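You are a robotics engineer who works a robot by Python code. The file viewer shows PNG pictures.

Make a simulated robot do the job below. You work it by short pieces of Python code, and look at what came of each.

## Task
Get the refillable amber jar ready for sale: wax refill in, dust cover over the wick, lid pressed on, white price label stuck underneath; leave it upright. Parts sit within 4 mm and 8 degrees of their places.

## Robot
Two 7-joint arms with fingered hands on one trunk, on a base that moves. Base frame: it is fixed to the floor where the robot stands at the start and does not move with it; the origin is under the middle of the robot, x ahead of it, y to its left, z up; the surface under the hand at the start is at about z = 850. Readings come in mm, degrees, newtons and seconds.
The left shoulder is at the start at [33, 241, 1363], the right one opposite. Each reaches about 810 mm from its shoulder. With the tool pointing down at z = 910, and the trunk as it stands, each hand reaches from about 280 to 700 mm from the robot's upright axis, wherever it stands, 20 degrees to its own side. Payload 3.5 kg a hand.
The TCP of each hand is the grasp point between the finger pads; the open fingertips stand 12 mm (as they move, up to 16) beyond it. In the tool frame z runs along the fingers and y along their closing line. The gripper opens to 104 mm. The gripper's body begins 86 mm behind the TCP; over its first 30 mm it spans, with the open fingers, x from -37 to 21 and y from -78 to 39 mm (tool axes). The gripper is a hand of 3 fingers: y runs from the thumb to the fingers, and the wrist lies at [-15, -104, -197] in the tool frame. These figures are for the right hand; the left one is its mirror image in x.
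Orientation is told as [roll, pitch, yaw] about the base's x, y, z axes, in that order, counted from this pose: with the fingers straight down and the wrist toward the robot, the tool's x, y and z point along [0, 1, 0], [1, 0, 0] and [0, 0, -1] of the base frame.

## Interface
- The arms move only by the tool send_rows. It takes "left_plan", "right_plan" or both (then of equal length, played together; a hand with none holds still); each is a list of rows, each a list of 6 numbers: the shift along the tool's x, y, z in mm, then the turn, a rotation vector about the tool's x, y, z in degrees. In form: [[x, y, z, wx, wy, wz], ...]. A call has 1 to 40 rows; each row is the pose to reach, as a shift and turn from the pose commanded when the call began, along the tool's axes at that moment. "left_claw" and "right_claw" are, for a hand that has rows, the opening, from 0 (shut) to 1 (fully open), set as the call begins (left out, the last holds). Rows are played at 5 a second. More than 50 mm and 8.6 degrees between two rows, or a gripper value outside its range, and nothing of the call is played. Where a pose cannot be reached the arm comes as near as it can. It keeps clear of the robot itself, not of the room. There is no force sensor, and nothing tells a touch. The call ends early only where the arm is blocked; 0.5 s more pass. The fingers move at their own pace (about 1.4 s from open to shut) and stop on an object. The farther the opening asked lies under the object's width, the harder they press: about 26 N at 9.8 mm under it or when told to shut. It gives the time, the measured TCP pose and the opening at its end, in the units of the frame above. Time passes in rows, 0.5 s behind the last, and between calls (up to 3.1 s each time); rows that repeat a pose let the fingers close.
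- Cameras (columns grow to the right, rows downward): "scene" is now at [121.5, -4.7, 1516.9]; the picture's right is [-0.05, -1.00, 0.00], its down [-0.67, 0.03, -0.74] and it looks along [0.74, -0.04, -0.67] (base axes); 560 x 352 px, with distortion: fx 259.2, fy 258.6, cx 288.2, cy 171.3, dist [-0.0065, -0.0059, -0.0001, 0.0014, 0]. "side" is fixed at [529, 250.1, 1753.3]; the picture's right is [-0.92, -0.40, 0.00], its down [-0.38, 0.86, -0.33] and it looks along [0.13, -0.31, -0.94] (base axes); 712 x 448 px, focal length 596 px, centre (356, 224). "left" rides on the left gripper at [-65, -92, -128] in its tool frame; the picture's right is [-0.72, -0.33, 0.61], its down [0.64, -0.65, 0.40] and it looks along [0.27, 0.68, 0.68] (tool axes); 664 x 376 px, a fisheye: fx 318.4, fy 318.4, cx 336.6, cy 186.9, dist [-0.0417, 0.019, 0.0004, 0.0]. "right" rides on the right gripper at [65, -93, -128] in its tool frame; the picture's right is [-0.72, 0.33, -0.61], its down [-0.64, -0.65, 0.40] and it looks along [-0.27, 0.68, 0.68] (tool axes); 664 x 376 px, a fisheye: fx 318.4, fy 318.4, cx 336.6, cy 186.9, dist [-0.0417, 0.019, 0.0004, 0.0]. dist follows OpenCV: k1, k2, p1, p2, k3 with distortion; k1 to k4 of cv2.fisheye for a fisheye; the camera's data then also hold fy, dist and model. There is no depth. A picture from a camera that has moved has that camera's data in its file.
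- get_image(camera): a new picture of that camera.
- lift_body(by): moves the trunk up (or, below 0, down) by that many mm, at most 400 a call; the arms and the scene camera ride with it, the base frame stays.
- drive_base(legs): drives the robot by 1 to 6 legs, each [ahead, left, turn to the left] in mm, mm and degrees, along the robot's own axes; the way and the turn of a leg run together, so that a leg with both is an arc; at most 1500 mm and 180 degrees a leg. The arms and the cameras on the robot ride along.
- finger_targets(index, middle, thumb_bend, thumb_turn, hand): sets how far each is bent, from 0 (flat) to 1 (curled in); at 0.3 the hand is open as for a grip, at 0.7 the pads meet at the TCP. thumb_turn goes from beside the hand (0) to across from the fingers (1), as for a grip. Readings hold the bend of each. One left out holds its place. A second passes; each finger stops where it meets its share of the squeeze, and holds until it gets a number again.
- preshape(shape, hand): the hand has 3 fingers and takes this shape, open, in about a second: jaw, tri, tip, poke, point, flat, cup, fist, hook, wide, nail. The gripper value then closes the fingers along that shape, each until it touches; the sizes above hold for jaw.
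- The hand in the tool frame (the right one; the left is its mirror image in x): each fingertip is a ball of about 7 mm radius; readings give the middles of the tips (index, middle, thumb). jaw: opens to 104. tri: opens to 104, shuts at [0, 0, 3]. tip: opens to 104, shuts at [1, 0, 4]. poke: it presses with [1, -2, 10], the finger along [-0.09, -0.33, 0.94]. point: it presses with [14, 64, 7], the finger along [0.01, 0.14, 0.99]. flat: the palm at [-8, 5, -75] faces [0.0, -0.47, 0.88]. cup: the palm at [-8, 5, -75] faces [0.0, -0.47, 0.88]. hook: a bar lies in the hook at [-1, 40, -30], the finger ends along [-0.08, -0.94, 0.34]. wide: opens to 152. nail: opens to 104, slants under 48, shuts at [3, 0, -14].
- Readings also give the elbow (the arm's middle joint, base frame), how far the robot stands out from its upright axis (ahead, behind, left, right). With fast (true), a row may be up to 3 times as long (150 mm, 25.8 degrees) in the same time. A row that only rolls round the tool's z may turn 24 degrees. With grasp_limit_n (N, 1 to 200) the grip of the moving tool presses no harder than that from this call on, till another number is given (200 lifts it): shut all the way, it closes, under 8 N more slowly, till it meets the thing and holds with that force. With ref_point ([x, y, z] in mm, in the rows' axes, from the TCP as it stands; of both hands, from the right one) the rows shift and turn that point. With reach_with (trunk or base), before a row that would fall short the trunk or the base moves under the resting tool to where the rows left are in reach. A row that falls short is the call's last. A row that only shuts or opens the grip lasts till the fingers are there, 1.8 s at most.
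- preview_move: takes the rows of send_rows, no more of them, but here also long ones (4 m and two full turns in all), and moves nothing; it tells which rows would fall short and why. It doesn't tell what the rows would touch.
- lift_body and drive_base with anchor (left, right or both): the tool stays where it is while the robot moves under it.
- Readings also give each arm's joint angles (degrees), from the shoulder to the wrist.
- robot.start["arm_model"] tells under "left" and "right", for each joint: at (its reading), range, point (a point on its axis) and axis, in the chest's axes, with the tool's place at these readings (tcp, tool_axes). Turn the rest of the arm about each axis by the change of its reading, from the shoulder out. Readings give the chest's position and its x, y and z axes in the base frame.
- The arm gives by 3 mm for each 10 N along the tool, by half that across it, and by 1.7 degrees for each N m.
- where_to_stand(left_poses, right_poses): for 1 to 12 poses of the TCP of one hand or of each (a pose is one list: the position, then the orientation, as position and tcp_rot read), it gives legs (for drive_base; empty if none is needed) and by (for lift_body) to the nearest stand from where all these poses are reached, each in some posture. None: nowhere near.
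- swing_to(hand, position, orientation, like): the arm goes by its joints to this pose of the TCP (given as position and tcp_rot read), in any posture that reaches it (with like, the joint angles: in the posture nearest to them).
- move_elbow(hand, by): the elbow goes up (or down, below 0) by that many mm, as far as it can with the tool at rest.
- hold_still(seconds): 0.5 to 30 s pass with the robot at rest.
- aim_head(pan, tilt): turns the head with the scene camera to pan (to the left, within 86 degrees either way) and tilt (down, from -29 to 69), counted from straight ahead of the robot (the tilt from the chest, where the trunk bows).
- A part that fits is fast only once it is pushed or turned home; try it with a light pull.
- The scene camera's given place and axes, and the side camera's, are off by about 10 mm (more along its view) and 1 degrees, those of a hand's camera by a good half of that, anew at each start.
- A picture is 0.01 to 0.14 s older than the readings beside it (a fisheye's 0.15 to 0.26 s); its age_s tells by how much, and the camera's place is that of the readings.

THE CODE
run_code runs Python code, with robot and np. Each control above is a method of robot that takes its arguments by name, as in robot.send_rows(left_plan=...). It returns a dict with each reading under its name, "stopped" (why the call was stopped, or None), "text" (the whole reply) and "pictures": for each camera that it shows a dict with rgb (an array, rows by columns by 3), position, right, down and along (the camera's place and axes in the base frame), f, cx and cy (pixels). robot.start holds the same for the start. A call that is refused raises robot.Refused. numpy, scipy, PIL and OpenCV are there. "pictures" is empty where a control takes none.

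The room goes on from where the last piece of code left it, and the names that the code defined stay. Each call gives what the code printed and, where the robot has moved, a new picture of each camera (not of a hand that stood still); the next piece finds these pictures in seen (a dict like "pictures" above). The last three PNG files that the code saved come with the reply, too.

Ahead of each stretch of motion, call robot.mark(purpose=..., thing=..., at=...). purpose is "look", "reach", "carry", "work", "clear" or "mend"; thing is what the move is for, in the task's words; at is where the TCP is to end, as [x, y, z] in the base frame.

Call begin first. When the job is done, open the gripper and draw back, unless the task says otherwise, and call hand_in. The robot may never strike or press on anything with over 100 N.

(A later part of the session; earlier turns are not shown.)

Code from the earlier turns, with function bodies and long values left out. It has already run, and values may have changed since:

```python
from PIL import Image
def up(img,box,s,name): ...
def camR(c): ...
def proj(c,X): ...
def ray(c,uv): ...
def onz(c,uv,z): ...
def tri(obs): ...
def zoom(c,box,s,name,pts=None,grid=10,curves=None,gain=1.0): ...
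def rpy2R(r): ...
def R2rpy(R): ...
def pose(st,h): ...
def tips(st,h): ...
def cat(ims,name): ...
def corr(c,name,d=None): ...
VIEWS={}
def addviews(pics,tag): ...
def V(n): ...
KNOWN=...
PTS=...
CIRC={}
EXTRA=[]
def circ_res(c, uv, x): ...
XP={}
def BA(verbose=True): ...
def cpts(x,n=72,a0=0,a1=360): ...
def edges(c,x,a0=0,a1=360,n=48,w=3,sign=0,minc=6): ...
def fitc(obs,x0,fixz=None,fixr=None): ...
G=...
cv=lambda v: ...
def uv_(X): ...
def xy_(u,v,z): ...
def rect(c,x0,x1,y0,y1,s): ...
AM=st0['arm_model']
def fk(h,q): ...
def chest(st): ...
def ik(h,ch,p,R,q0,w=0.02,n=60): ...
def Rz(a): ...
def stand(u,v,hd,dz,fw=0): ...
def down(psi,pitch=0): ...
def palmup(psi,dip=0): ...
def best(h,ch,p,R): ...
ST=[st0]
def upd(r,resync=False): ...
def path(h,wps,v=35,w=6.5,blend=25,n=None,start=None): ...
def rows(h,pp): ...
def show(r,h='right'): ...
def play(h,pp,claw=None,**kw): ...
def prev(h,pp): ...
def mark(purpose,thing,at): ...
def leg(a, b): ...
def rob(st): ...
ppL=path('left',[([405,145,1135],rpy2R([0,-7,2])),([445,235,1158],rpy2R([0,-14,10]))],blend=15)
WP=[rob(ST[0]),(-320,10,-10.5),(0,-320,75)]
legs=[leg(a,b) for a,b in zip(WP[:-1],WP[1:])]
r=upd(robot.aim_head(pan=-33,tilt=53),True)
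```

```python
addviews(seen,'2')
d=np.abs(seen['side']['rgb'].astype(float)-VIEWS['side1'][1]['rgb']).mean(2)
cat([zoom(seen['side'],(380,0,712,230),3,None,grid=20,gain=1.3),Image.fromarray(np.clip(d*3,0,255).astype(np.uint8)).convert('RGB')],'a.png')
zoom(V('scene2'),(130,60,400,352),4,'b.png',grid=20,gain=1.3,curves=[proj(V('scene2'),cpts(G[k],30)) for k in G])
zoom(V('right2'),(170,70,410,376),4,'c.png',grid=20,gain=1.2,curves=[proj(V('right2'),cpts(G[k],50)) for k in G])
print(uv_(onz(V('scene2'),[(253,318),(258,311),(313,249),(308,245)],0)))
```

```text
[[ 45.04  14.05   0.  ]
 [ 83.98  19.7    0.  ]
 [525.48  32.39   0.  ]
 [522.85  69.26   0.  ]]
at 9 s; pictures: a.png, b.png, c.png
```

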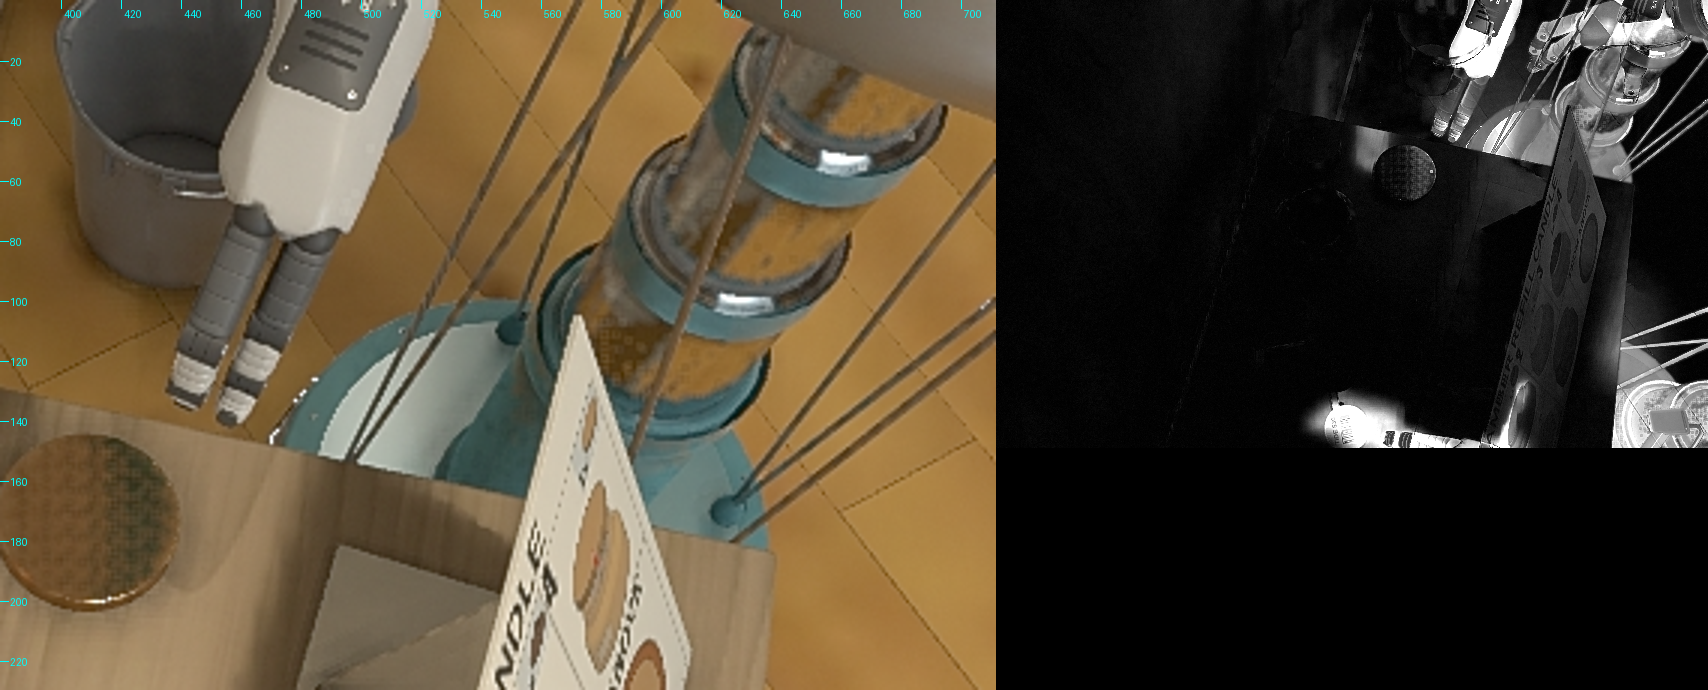

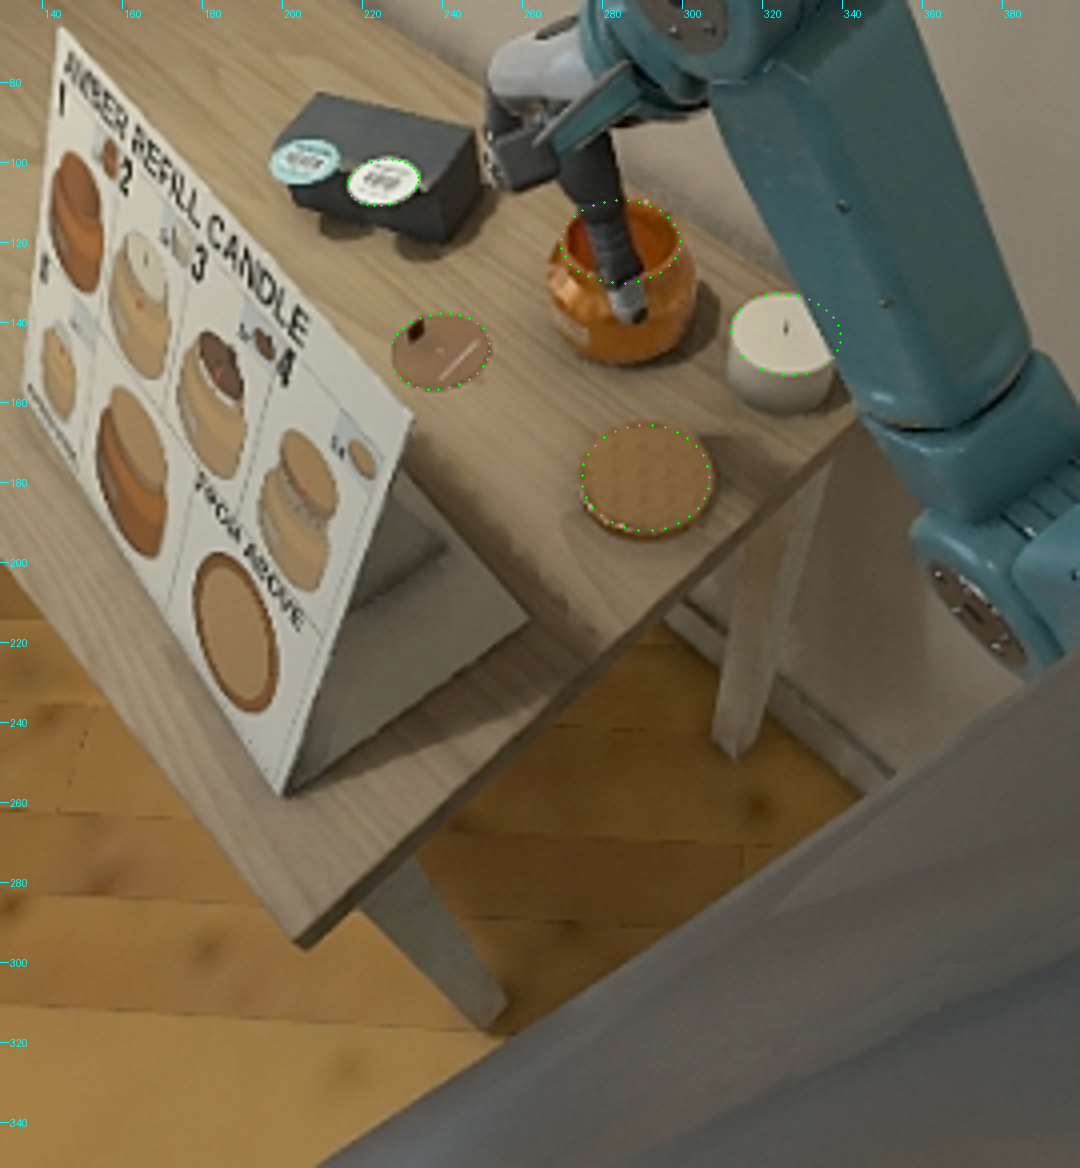

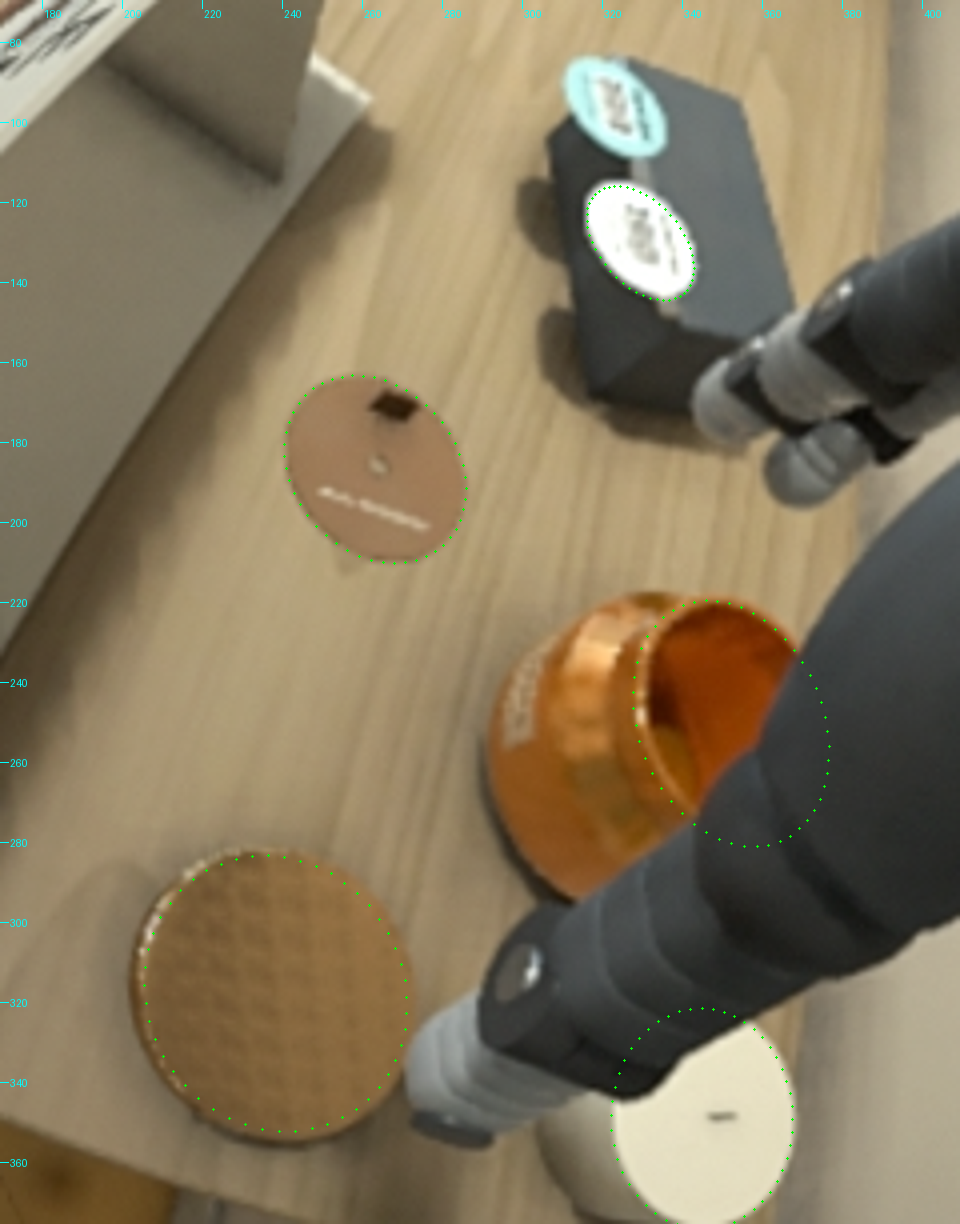

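```python
lg=leg(rob(ST[0]),(180,-258,85)); print(lg)
mark('reach','wax refill',xy_(445,165,1134))
r=upd(robot.drive_base(legs=[lg]),True); print(r['stopped'],r['text'][-300:]); print(rob(r))
if r['stopped'] is None:
    mark('reach','wax refill',xy_(445,165,1054))
    r=upd(robot.lift_body(by=-80),True); print(r['stopped'],r['text'][-500:]); show(r); show(r,'left')
```

```text
[77.5, -178.0, 7.7]
None 1.1]
trunk travel left (down, up): [-458.0, 296.0]
robot x, y, heading: [488.3, -511.6, 95.3]
stands out: [521.0, 240.0, 382.0, 373.0]
chest position: [490.1, -494.5, 1364.7]
chest axes: [[-0.0902, 0.9953, -0.0362], [-0.9959, -0.0903, 0.0006], [-0.0027, 0.0361, 0.9993]]
head pan, tilt: [-33.1, 52.9]
(np.float64(175.11722723689851), np.float64(-260.14323038202787), np.float64(84.94086973544337))
None nd: [0.3, 0.3, 0.3, 0.97]
right_fingertips: [[6.0, 58.0, 3.1], [-11.3, 59.4, 4.4], [0.1, -58.3, 2.3]]
right_joint angles: [28.5, 16.5, -9.1, 130.6, 15.2, -114.1, 19.2]
right_elbow: [792.0, -288.1, 1031.8]
trunk travel left (down, up): [-378.0, 376.0]
robot x, y, heading: [488.7, -511.5, 95.3]
stands out: [520.0, 240.0, 347.0, 382.0]
chest position: [487.4, -482.5, 1282.8]
chest axes: [[-0.0902, 0.9932, -0.0733], [-0.9959, -0.0905, -0.0001], [-0.0067, 0.073, 0.9973]]
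head pan, tilt: [-33.1, 52.9]
t 12.6 stopped None | right [ 676.2  -45.3 1054.8] uv [ 443.8   164.77 1054.8 ] rot [0.0, -0.1, 95.2] w 103.4 err [0. 0. 0.] [0. 0. 0.]
   q [28.5, 16.5, -9.1, 130.6, 15.2, -114.1, 19.2] elbow [ 514.  -95. 1032.] tips [[6.0, 58.0, 3.1], [-11.3, 59.4, 4.4], [0.1, -58.3, 2.3]] bend [0.3, 0.3, 0.3, 0.97] chest [487.4, -482.5, 1282.8]
t 12.6 stopped None | left [ 215.   -89.9 1077.7] uv [ -17.9   203.83 1077.7 ] rot [-0.1, -14.1, 105.3] w 103.7 err [0. 0. 0.] [0. 0. 0.]
   q [21.1, 10.5, -8.8, 141.0, -4.0, -107.7, 18.3] elbow [ -96.  -70. 1006.] tips [[-6.7, 58.0, 3.2], [10.9, 58.9, 3.5], [-0.1, -59.2, 1.2]] bend [0.3, 0.3, 0.3, 0.97] chest [487.4, -482.5, 1282.8]
at 13 s; pictures: scene, right, left, side
```

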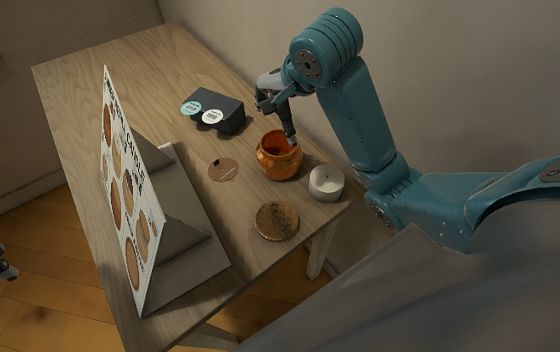

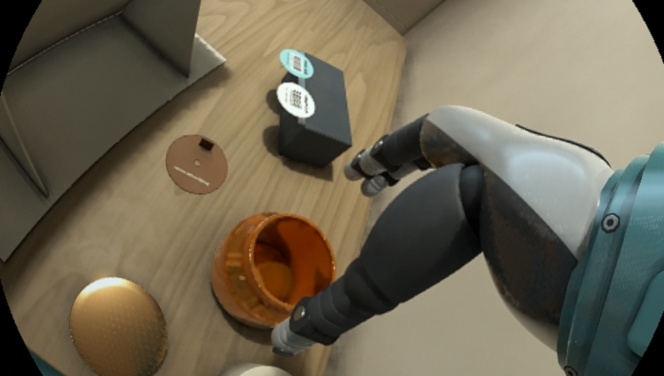

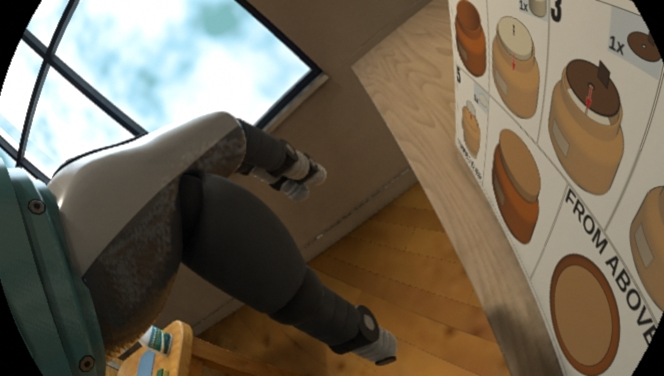

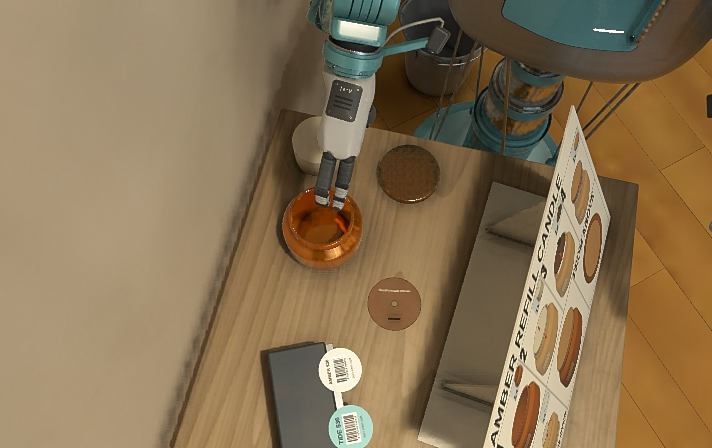

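```python
def snap(tag,cams=('scene','right','side')):
    o={}
    for k in cams:
        r=robot.get_image(camera=k); o[k]=r['pictures'][k]
    addviews(o,tag); upd(r) if 'right_position' in r else None
    return o
snap('3')
G['lid']=[618.8,-150.4,862,49.5]
cv=lambda v,n=50:[proj(V(v),cpts(G[k],n)) for k in G]
zoom(V('right3'),(60,30,360,376),3.5,'a.png',grid=20,curves=cv('right3'),gain=1.2)
zoom(V('scene3'),(170,80,360,260),6,'b.png',curves=cv('scene3',30),gain=1.2)
t3=tips(ST[0],'right')
zoom(V('side3'),(280,110,400,270),7,'c.png',pts=proj(V('side3'),t3),gain=1.2)
```

```text
at 13 s; pictures: a.png, b.png, c.png
```

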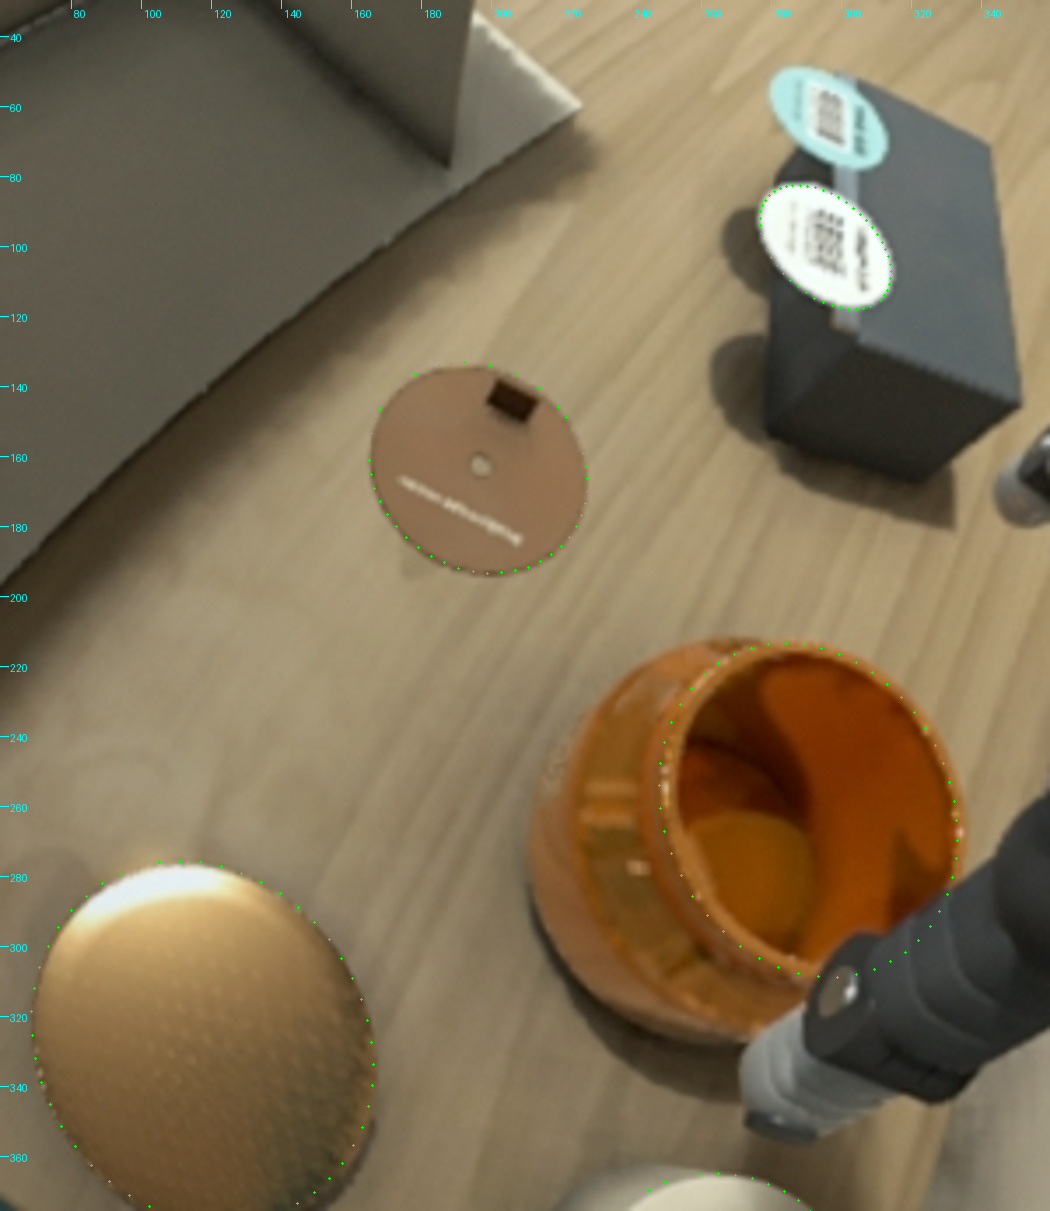

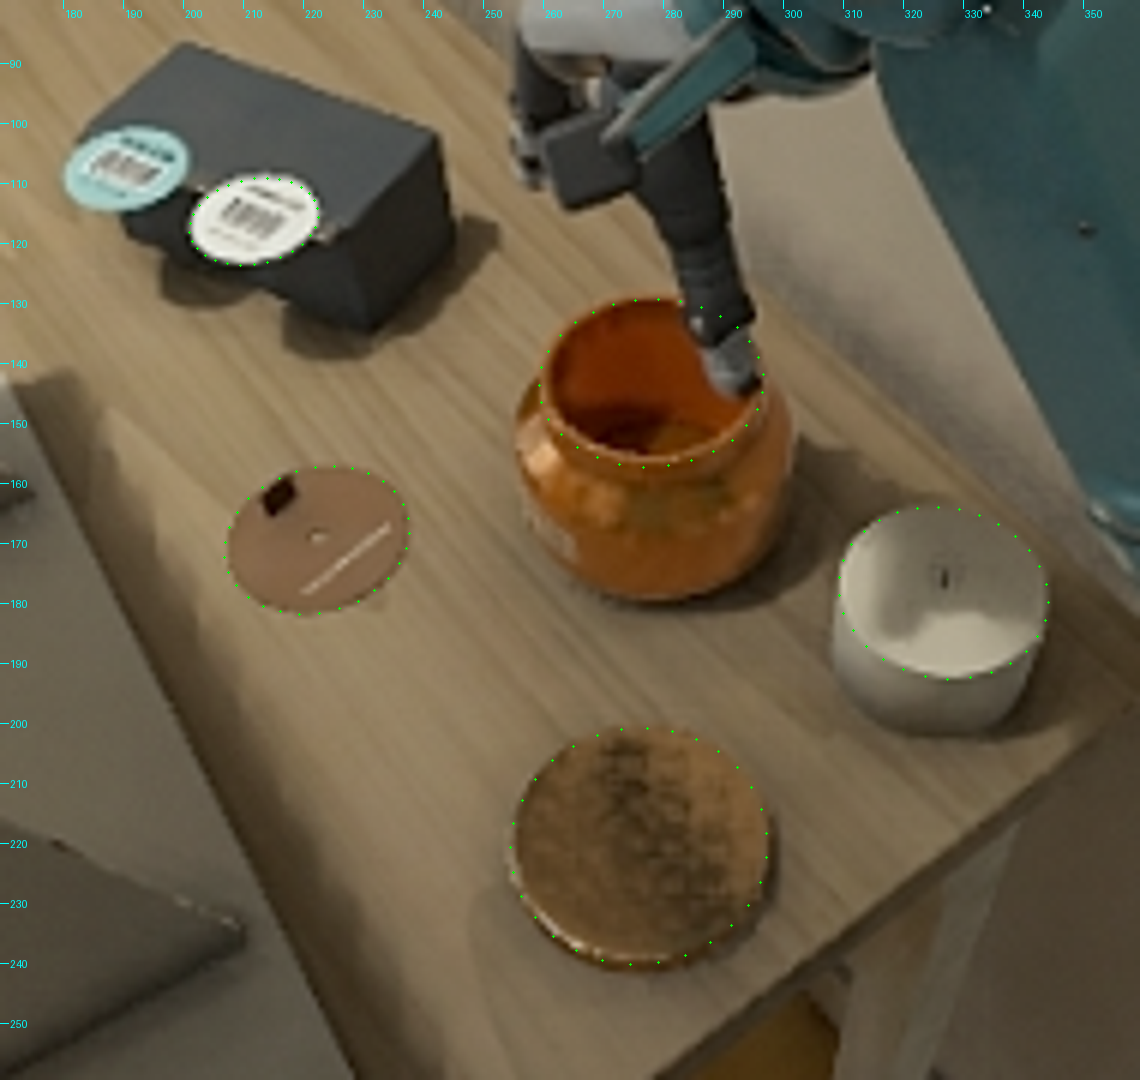

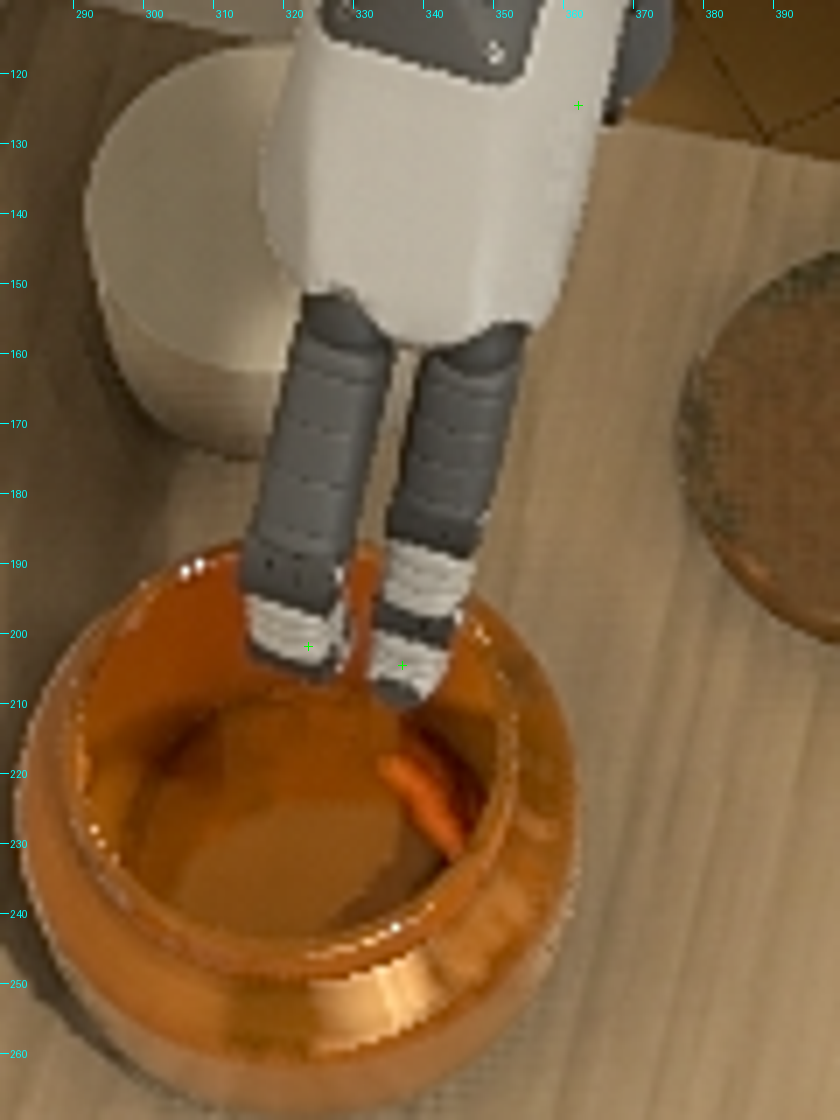

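```python
def addc(k,x,specs,w=2.5,sign=0):
    obs=CIRC.get(k,dict(obs=[]))['obs']
    for v,a0,a1 in specs:
        u=edges(V(v),x,a0,a1,n=max(12,int((a1-a0)/6)),w=w,sign=sign)
        obs=[o for o in obs if o[0]!=v]+[(v,u)]
    CIRC[k]=dict(x=np.array(x,float),obs=obs)
F=lambda *v:[(a,0,360) for a in v]
addc('lab',G['lab'],F('scene1','scene2','scene3','right2','right3'),sign=-1)
addc('wax',G['wax'],F('scene3'),sign=-1)
addc('cover',G['cover'],F('side0','scene2','scene3','right2','right3'),w=2)
addc('rimin',[700.5,-1.2,938,43],F('right0','left0','scene0','scene3','side0','right3'),w=1.8,sign=1)
# drop points of right3 hidden by the thumb
CIRC['rimin']['obs']=[(v,u[(u[:,0]-285)*0.55+(u[:,1]-300)<0] if v=='right3' else (u[u[:,0]<281] if v=='scene3' else u)) for v,u in CIRC['rimin']['obs']]
PTS['wickbase']+=[('scene3',(327,177.4)),('right2',(346.5,348.6)),('scene2',(326,142.6))]
PTS['wicktop']+=[('scene3',(326.9,174)),('right2',(353.2,348.4))]
PTS['hole']=[('side0',(393.8,303)),('right3',(196.8,162.6)),('right2',(264,185.8)),('scene3',(222.4,169))]
PTS['dispBR']+=[('scene3',(242.6,102)),('right3',(351.2,145.2))]
KNOWN+=[('side3',t3[0],(337.3,204.5),1.5)]
EXTRA[:]=[lambda tz,X,Cc:(Cc['cover'][2]-tz-1.0)/0.5]
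BA()
cat([zoom(V('right3'),(185,125,225,172),12,None,grid=5,gain=1.3),zoom(V('right2'),(252,157,285,195),12,None,grid=5,gain=1.3),zoom(V('scene3'),(207,153,232,178),16,None,grid=5,gain=1.3),zoom(V('side3'),(380,295,408,330),12,None,grid=5,gain=1.3)],'a.png')
ob=dict(CIRC['rimin']['obs'])
cat([zoom(V('right3'),(235,200,345,320),6,None,curves=[ob['right3']]),zoom(V('side0'),(280,178,362,260),6,None,curves=[ob['side0']]),zoom(V('right0'),(170,25,240,85),6,None,curves=[ob['right0']])],'b.png')
```

```text
scene [-0.68  5.9   2.05  1.34  0.16  0.28] [1.63 1.47 1.06 0.13 0.13 0.1 ]
side [ 0.19 -3.39  6.95  0.42  0.37  0.13] [2.72 2.74 1.48 0.19 0.18 0.12]
right [ 0.56  2.11 -4.02  0.23  0.29  0.15] [0.68 0.78 0.8  0.09 0.09 0.09]
left [ 0.78 -2.85  0.93  0.14 -0.57  0.09] [1.   0.87 1.08 0.16 0.17 0.17]
tz 847.1247071858428 1.3648371874969816
wickbase [ 767.33 -126.56  902.03] [1.08 0.77 1.64] [[0.2, 0.2], [0.1, -0.1], [0.3, -0.5], [-0.3, 0.3], [-0.1, 0.2], [-0.2, 0.1], [0.3, 0.2]]
wicktop [ 766.74 -126.72  917.62] [1.13 0.78 1.61] [[0.2, 0.6], [0.5, 0.2], [0.1, -0.2], [-0.3, -0.2], [0.6, -0.0], [-0.1, -0.0]]
tablefar [ 865.47 -178.26  847.15] [1.5  1.26 1.63] [[-0.0, -0.1], [-0.1, 0.0]]
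cardTR [ 447.18 -198.38 1116.11] [0.82 0.74 1.46] [[-0.0, -0.1], [-0.2, -0.6], [-0.1, 0.2]]
cardBR [ 298.17 -211.92  855.3 ] [1.08 1.84 3.63] [[0.0, -0.2], [-0.2, 0.1]]
tablenear [ 269.56 -287.42  847.09] [1.16 1.49 1.66] [[0.0, 0.4], [0.5, -0.4]]
label [587.46 183.9  922.72] [0.99 1.02 1.9 ] [[-0.0, -0.0], [-0.0, 0.0]]
dispBR [685.34 203.17 921.53] [0.89 1.1  1.65] [[0.4, 0.2], [-0.1, -0.3], [-0.0, -0.3], [0.1, 0.4]]
dispFR [622.82 159.41 921.1 ] [1.03 1.01 1.94] [[-0.0, -0.0], [-0.0, 0.0]]
arrow2 [ 367.34   54.44 1013.8 ] [0.7  0.66 1.92] [[0.0, -0.3], [-0.2, 0.3], [-0.1, -0.0]]
arrow3 [ 383.71  -45.8  1026.32] [0.52 0.61 1.24] [[0.2, 1.3], [0.1, -0.7], [-0.3, -0.4], [0.1, 0.5]]
arrow4 [ 391.84 -146.13 1025.22] [0.53 0.61 1.44] [[-0.1, 0.0], [0.6, 0.0], [0.3, 0.1], [-0.0, -0.3]]
x23 [348.6    1.48 975.49] [1.48 1.24 5.05] [[-0.1, 0.1], [-0.0, -0.0]]
x12 [338.31 100.8  978.86] [1.75 1.25 6.86] [[-0.5, 0.1], [0.1, -0.2]]
wickc2 [ 385.77   56.21 1049.17] [0.74 0.63 1.63] [[-0.2, -0.3], [0.1, 0.1], [-0.0, -0.1]]
hole [557.54  55.07 848.79] [0.66 0.91 1.88] [[0.1, 0.1], [0.1, -0.3], [0.0, 0.4], [0.2, 0.2]]
wax [ 766.54 -126.7   902.38   41.5 ] [0.71 0.56 1.3  0.2 ] [('side0', 0.17), ('scene0', 0.15), ('right0', 0.17), ('left0', 0.12), ('scene3', 0.34)]
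lab [586.97 183.63 923.74  29.27] [0.53 0.6  1.09 0.15] [('side0', 0.18), ('right0', 0.24), ('scene1', 0.71), ('scene2', 0.08), ('scene3', 0.14), ('right2', 0.35), ('right3', 0.17)]
cover [557.74  55.   848.11  41.47] [0.39 0.5  1.29 0.17] [('side0', 0.17), ('scene2', 0.22), ('scene3', 0.22), ('right2', 0.4), ('right3', 0.24)]
rimin [700.71  -0.83 939.69  42.83] [0.47 0.49 1.02 0.16] [('right0', 0.26), ('left0', 0.24), ('scene0', 0.2), ('scene3', 0.23), ('side0', 0.6), ('right3', 0.53)]
known side0 [[0.7, -0.5], [0.4, -0.6], [2.1, 1.8]]
known scene0 [[0.0, 0.6], [-0.3, 0.3], [-0.0, -1.1], [0.1, -1.5]]
known right0 [[0.1, 1.7], [-0.2, 1.8], [1.7, -1.8]]
known left0 [[0.6, -0.1], [0.1, 0.3], [-3.0, 1.5]]
known side3 [[-0.4, 0.0]]
at 13 s; pictures: a.png, b.png
```

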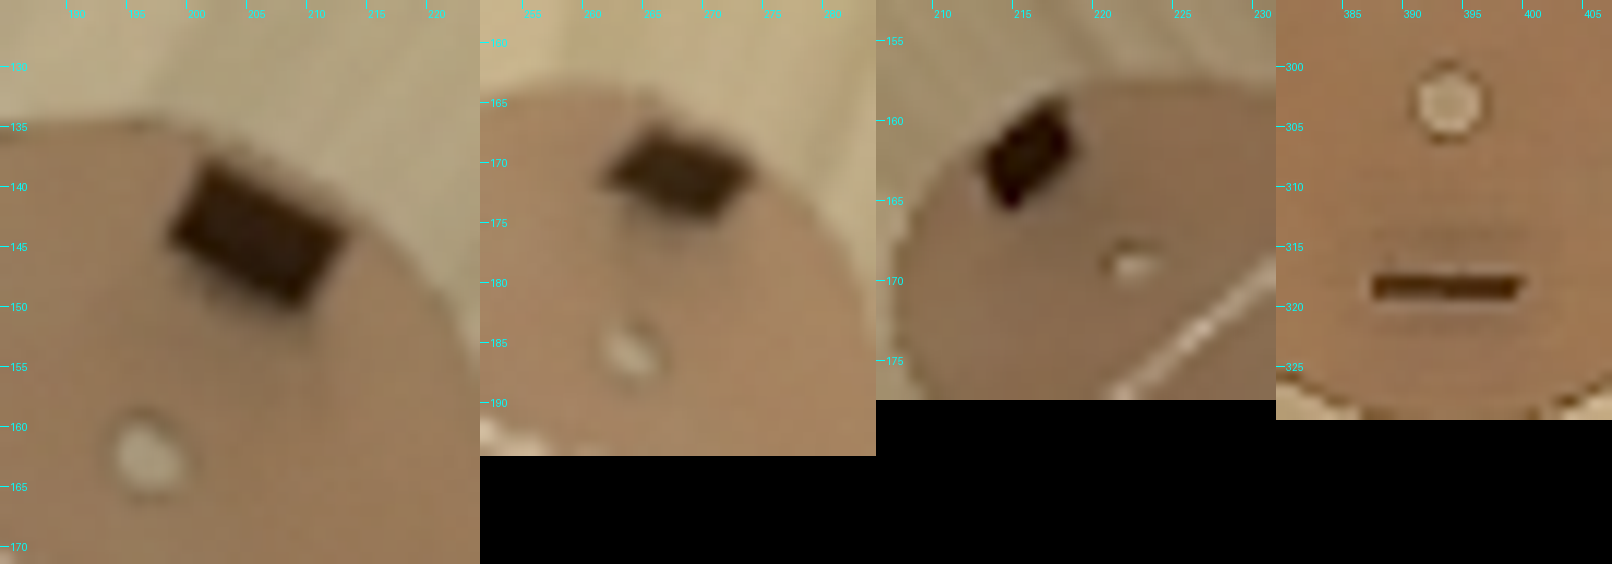

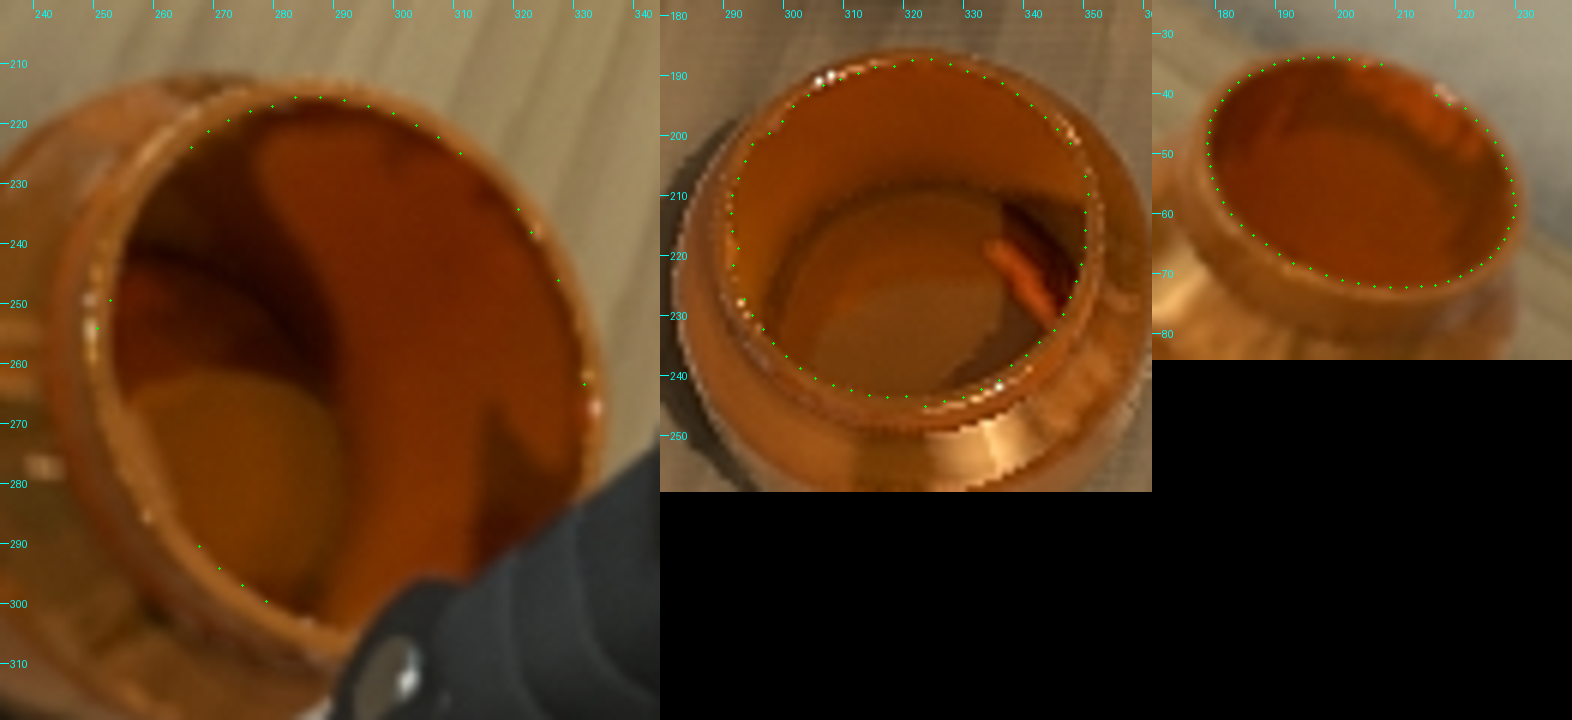

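```python
def swivel(h,p,R,q0=None,ch=None):
    ch=ch or chest(ST[0]); q,e,J=ik(h,ch,p,R,q0 if q0 is not None else ST[0][h+'_joint angles'])
    if e>1: return 'unreachable %.0f'%e,q.round(0)
    rg=np.array(AM[h]['range']); out=[]
    for sg in(1,-1):
        qq=q.copy(); last=None; JJ=J
        for i in range(80):
            pp,RR,P_,A=fk(h,qq); Jm=np.concatenate([np.cross(A,pp-P_).T,A.T*250]); nv=np.linalg.svd(Jm)[2][-1]
            if last is None: nv*=sg*np.sign(nv[1] if abs(nv[1])>1e-3 else 1)
            elif nv@last<0: nv=-nv
            last=nv; q2=qq+nv*3
            if (q2<rg[:,0]).any() or (q2>rg[:,1]).any(): break
            qq,e,JJ=ik(h,ch,p,R,q2,n=6)
            if JJ[3][2]>ch[0][2]: break
        out.append(uv_(JJ[3])[0].round(0).tolist())
    return q.round(0).tolist(),uv_(J[3])[0].round(0).tolist(),'range',out
wx=CIRC['wax']['x']; jr=CIRC['rimin']['x']
for psi in(40,55,70,85):
    print(psi)
    for nm,p in(('low',[*wx[:2],902]),('pre',[*wx[:2],945]),('up',[*(wx[:2]*.75+jr[:2]*.25),1005]),('jar',[*jr[:2],1005])):
        print('  ',nm,*swivel('right',p,down(psi)))
```

```text
40
   low [-6.0, 14.0, -6.0, 132.0, -18.0, -98.0, 50.0] [488.0, -264.0, 987.0] range [[655.0, -41.0, 1285.0], [310.0, -232.0, 999.0]]
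   pre [-1.0, 16.0, -6.0, 138.0, -16.0, -108.0, 48.0] [499.0, -239.0, 989.0] range [[680.0, -76.0, 1285.0], [313.0, -209.0, 999.0]]
   up [13.0, -1.0, -1.0, 136.0, -29.0, -115.0, 26.0] [422.0, -156.0, 988.0] range [[422.0, -156.0, 988.0], [319.0, -143.0, 1011.0]]
   jar [30.0, 8.0, -16.0, 113.0, -18.0, -115.0, 47.0] [471.0, -81.0, 1025.0] range [[471.0, -81.0, 1025.0], [321.0, -84.0, 1037.0]]
55
   low [-10.0, 17.0, -2.0, 134.0, -7.0, -89.0, 39.0] [506.0, -283.0, 995.0] range [[680.0, -76.0, 1278.0], [319.0, -237.0, 996.0]]
   pre [-5.0, 19.0, -1.0, 140.0, -4.0, -100.0, 37.0] [515.0, -259.0, 995.0] range [[697.0, -109.0, 1284.0], [319.0, -211.0, 997.0]]
   up [12.0, 19.0, -5.0, 139.0, -2.0, -115.0, 36.0] [522.0, -177.0, 1001.0] range [[698.0, -112.0, 1287.0], [321.0, -141.0, 1011.0]]
   jar [28.0, 12.0, -13.0, 117.0, -8.0, -109.0, 37.0] [490.0, -94.0, 1021.0] range [[652.0, -37.0, 1285.0], [326.0, -88.0, 1033.0]]
70
   low [-13.0, 21.0, 3.0, 134.0, 6.0, -82.0, 26.0] [523.0, -296.0, 1003.0] range [[700.0, -115.0, 1274.0], [317.0, -223.0, 997.0]]
   pre [-8.0, 22.0, 5.0, 140.0, 9.0, -92.0, 25.0] [531.0, -275.0, 1002.0] range [[710.0, -144.0, 1285.0], [323.0, -199.0, 997.0]]
   up [9.0, 21.0, 1.0, 140.0, 11.0, -108.0, 25.0] [536.0, -192.0, 1004.0] range [[711.0, -145.0, 1286.0], [323.0, -129.0, 1014.0]]
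   jar [26.0, 15.0, -10.0, 119.0, 4.0, -104.0, 26.0] [508.0, -105.0, 1021.0] range [[669.0, -59.0, 1285.0], [327.0, -84.0, 1035.0]]
85
   low [-14.0, 24.0, 8.0, 133.0, 20.0, -77.0, 11.0] [541.0, -302.0, 1012.0] range [[714.0, -157.0, 1267.0], [322.0, -201.0, 997.0]]
   pre [-10.0, 24.0, 10.0, 138.0, 23.0, -87.0, 11.0] [546.0, -283.0, 1010.0] range [[720.0, -190.0, 1270.0], [328.0, -176.0, 999.0]]
   up [7.0, 24.0, 7.0, 138.0, 24.0, -103.0, 13.0] [549.0, -202.0, 1009.0] range [[718.0, -176.0, 1283.0], [333.0, -111.0, 1018.0]]
   jar [25.0, 19.0, -7.0, 118.0, 16.0, -99.0, 15.0] [526.0, -113.0, 1024.0] range [[682.0, -79.0, 1283.0], [333.0, -74.0, 1039.0]]
at 13 s; pictures: none, as the robot has not moved
```

```python
Rw=down(62)
def tcp_for(obj,R,off): return np.array(obj,float)-R@np.array(off,float)
pw=tcp_for([wx[0],wx[1],903],Rw,[-1.3,0,0])
pp=path('right',[(pw+[-8,10,105],down(68)),(pw+[0,0,32],Rw)],blend=45)
r=prev('right',pp)
if 'fall short' not in r['text']:
    mark('reach','wax refill',pp[-1][0]); r=play('right',pp,claw=1.0); print(r['stands out'])
```

```text
8 every row is in reach
right fingertips at the last pose, as now bent (base frame): [[776.0, -69.0, 932.0], [793.0, -73.0, 931.0], [747.0, -182.0, 933.0]]
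t 14.6 stopped None | right [ 763.6 -125.8  933.7] uv [515.3   69.86 933.7 ] rot [-0.2, 0.3, 72.7] w 103.5 err [-1.7  0.5 -1.3] [-0.35 -0.1   0.34]
   q [-7.7, 17.9, 1.9, 138.6, 0.6, -93.7, 30.0] elbow [ 512. -272.  997.] tips [[6.0, 58.0, 3.1], [-11.3, 59.4, 4.4], [0.1, -58.3, 2.3]] bend [0.3, 0.3, 0.3, 0.97] chest [487.5, -482.0, 1282.7]
[511.0, 240.0, 347.0, 395.0]
at 15 s; pictures: scene, right, side
```

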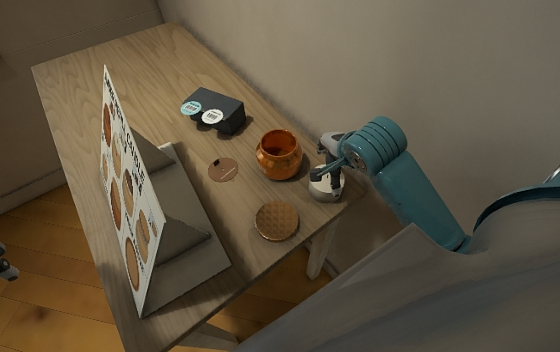

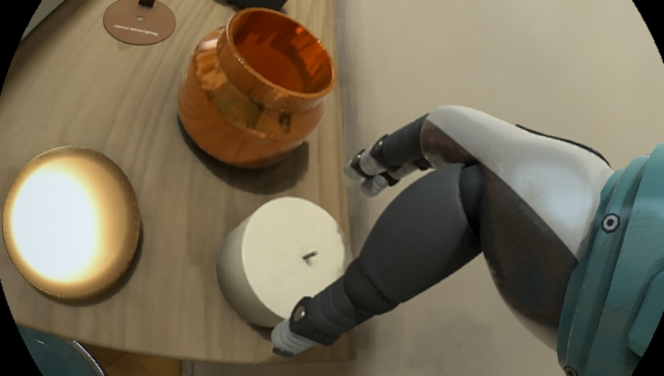

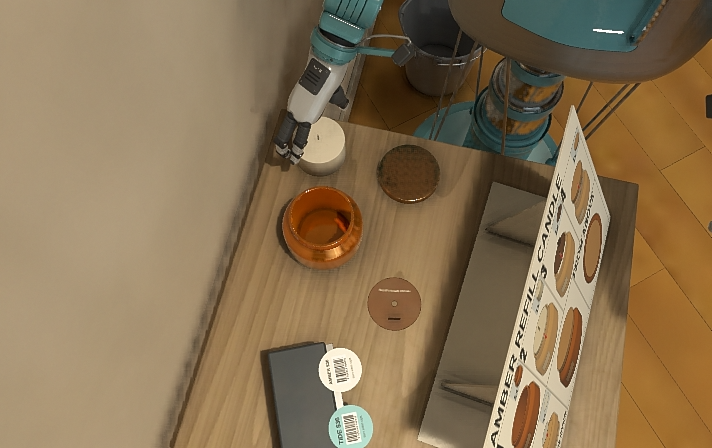

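```python
r=robot.get_image(camera='right'); print(r['text'][:400])
snap('4'); show(ST[0])
G.update(wax=CIRC['wax']['x'],rim=CIRC['rimin']['x'],cover=CIRC['cover']['x'],lab=CIRC['lab']['x'])
zoom(V('right4'),(160,0,400,376),3.2,'a.png',grid=20,curves=cv('right4',70),pts=proj(V('right4'),[XP['wickbase'],XP['wicktop']]))
zoom(V('right4'),(0,0,200,320),3.6,'b.png',grid=20,curves=cv('right4',70))
t4=tips(ST[0],'right')
cat([zoom(V('side4'),(265,80,365,180),7,None,pts=proj(V('side4'),t4),gain=1.2),zoom(V('scene4'),(295,120,375,210),8,None,pts=proj(V('scene4'),t4),gain=1.2)],'c.png')
```

```text
taken
t 14.6 stopped None | right [ 763.6 -125.8  933.7] uv [515.3   69.86 933.7 ] rot [-0.2, 0.3, 72.7] w 103.5 err [-1.7  0.5 -1.3] [-0.35 -0.1   0.34]
   q [-7.7, 17.9, 1.9, 138.6, 0.6, -93.7, 30.0] elbow [ 512. -272.  997.] tips [[6.0, 58.0, 3.1], [-11.3, 59.4, 4.4], [0.1, -58.3, 2.3]] bend [0.3, 0.3, 0.3, 0.97] chest [487.5, -482.0, 1282.7]
at 15 s; pictures: a.png, b.png, c.png
```

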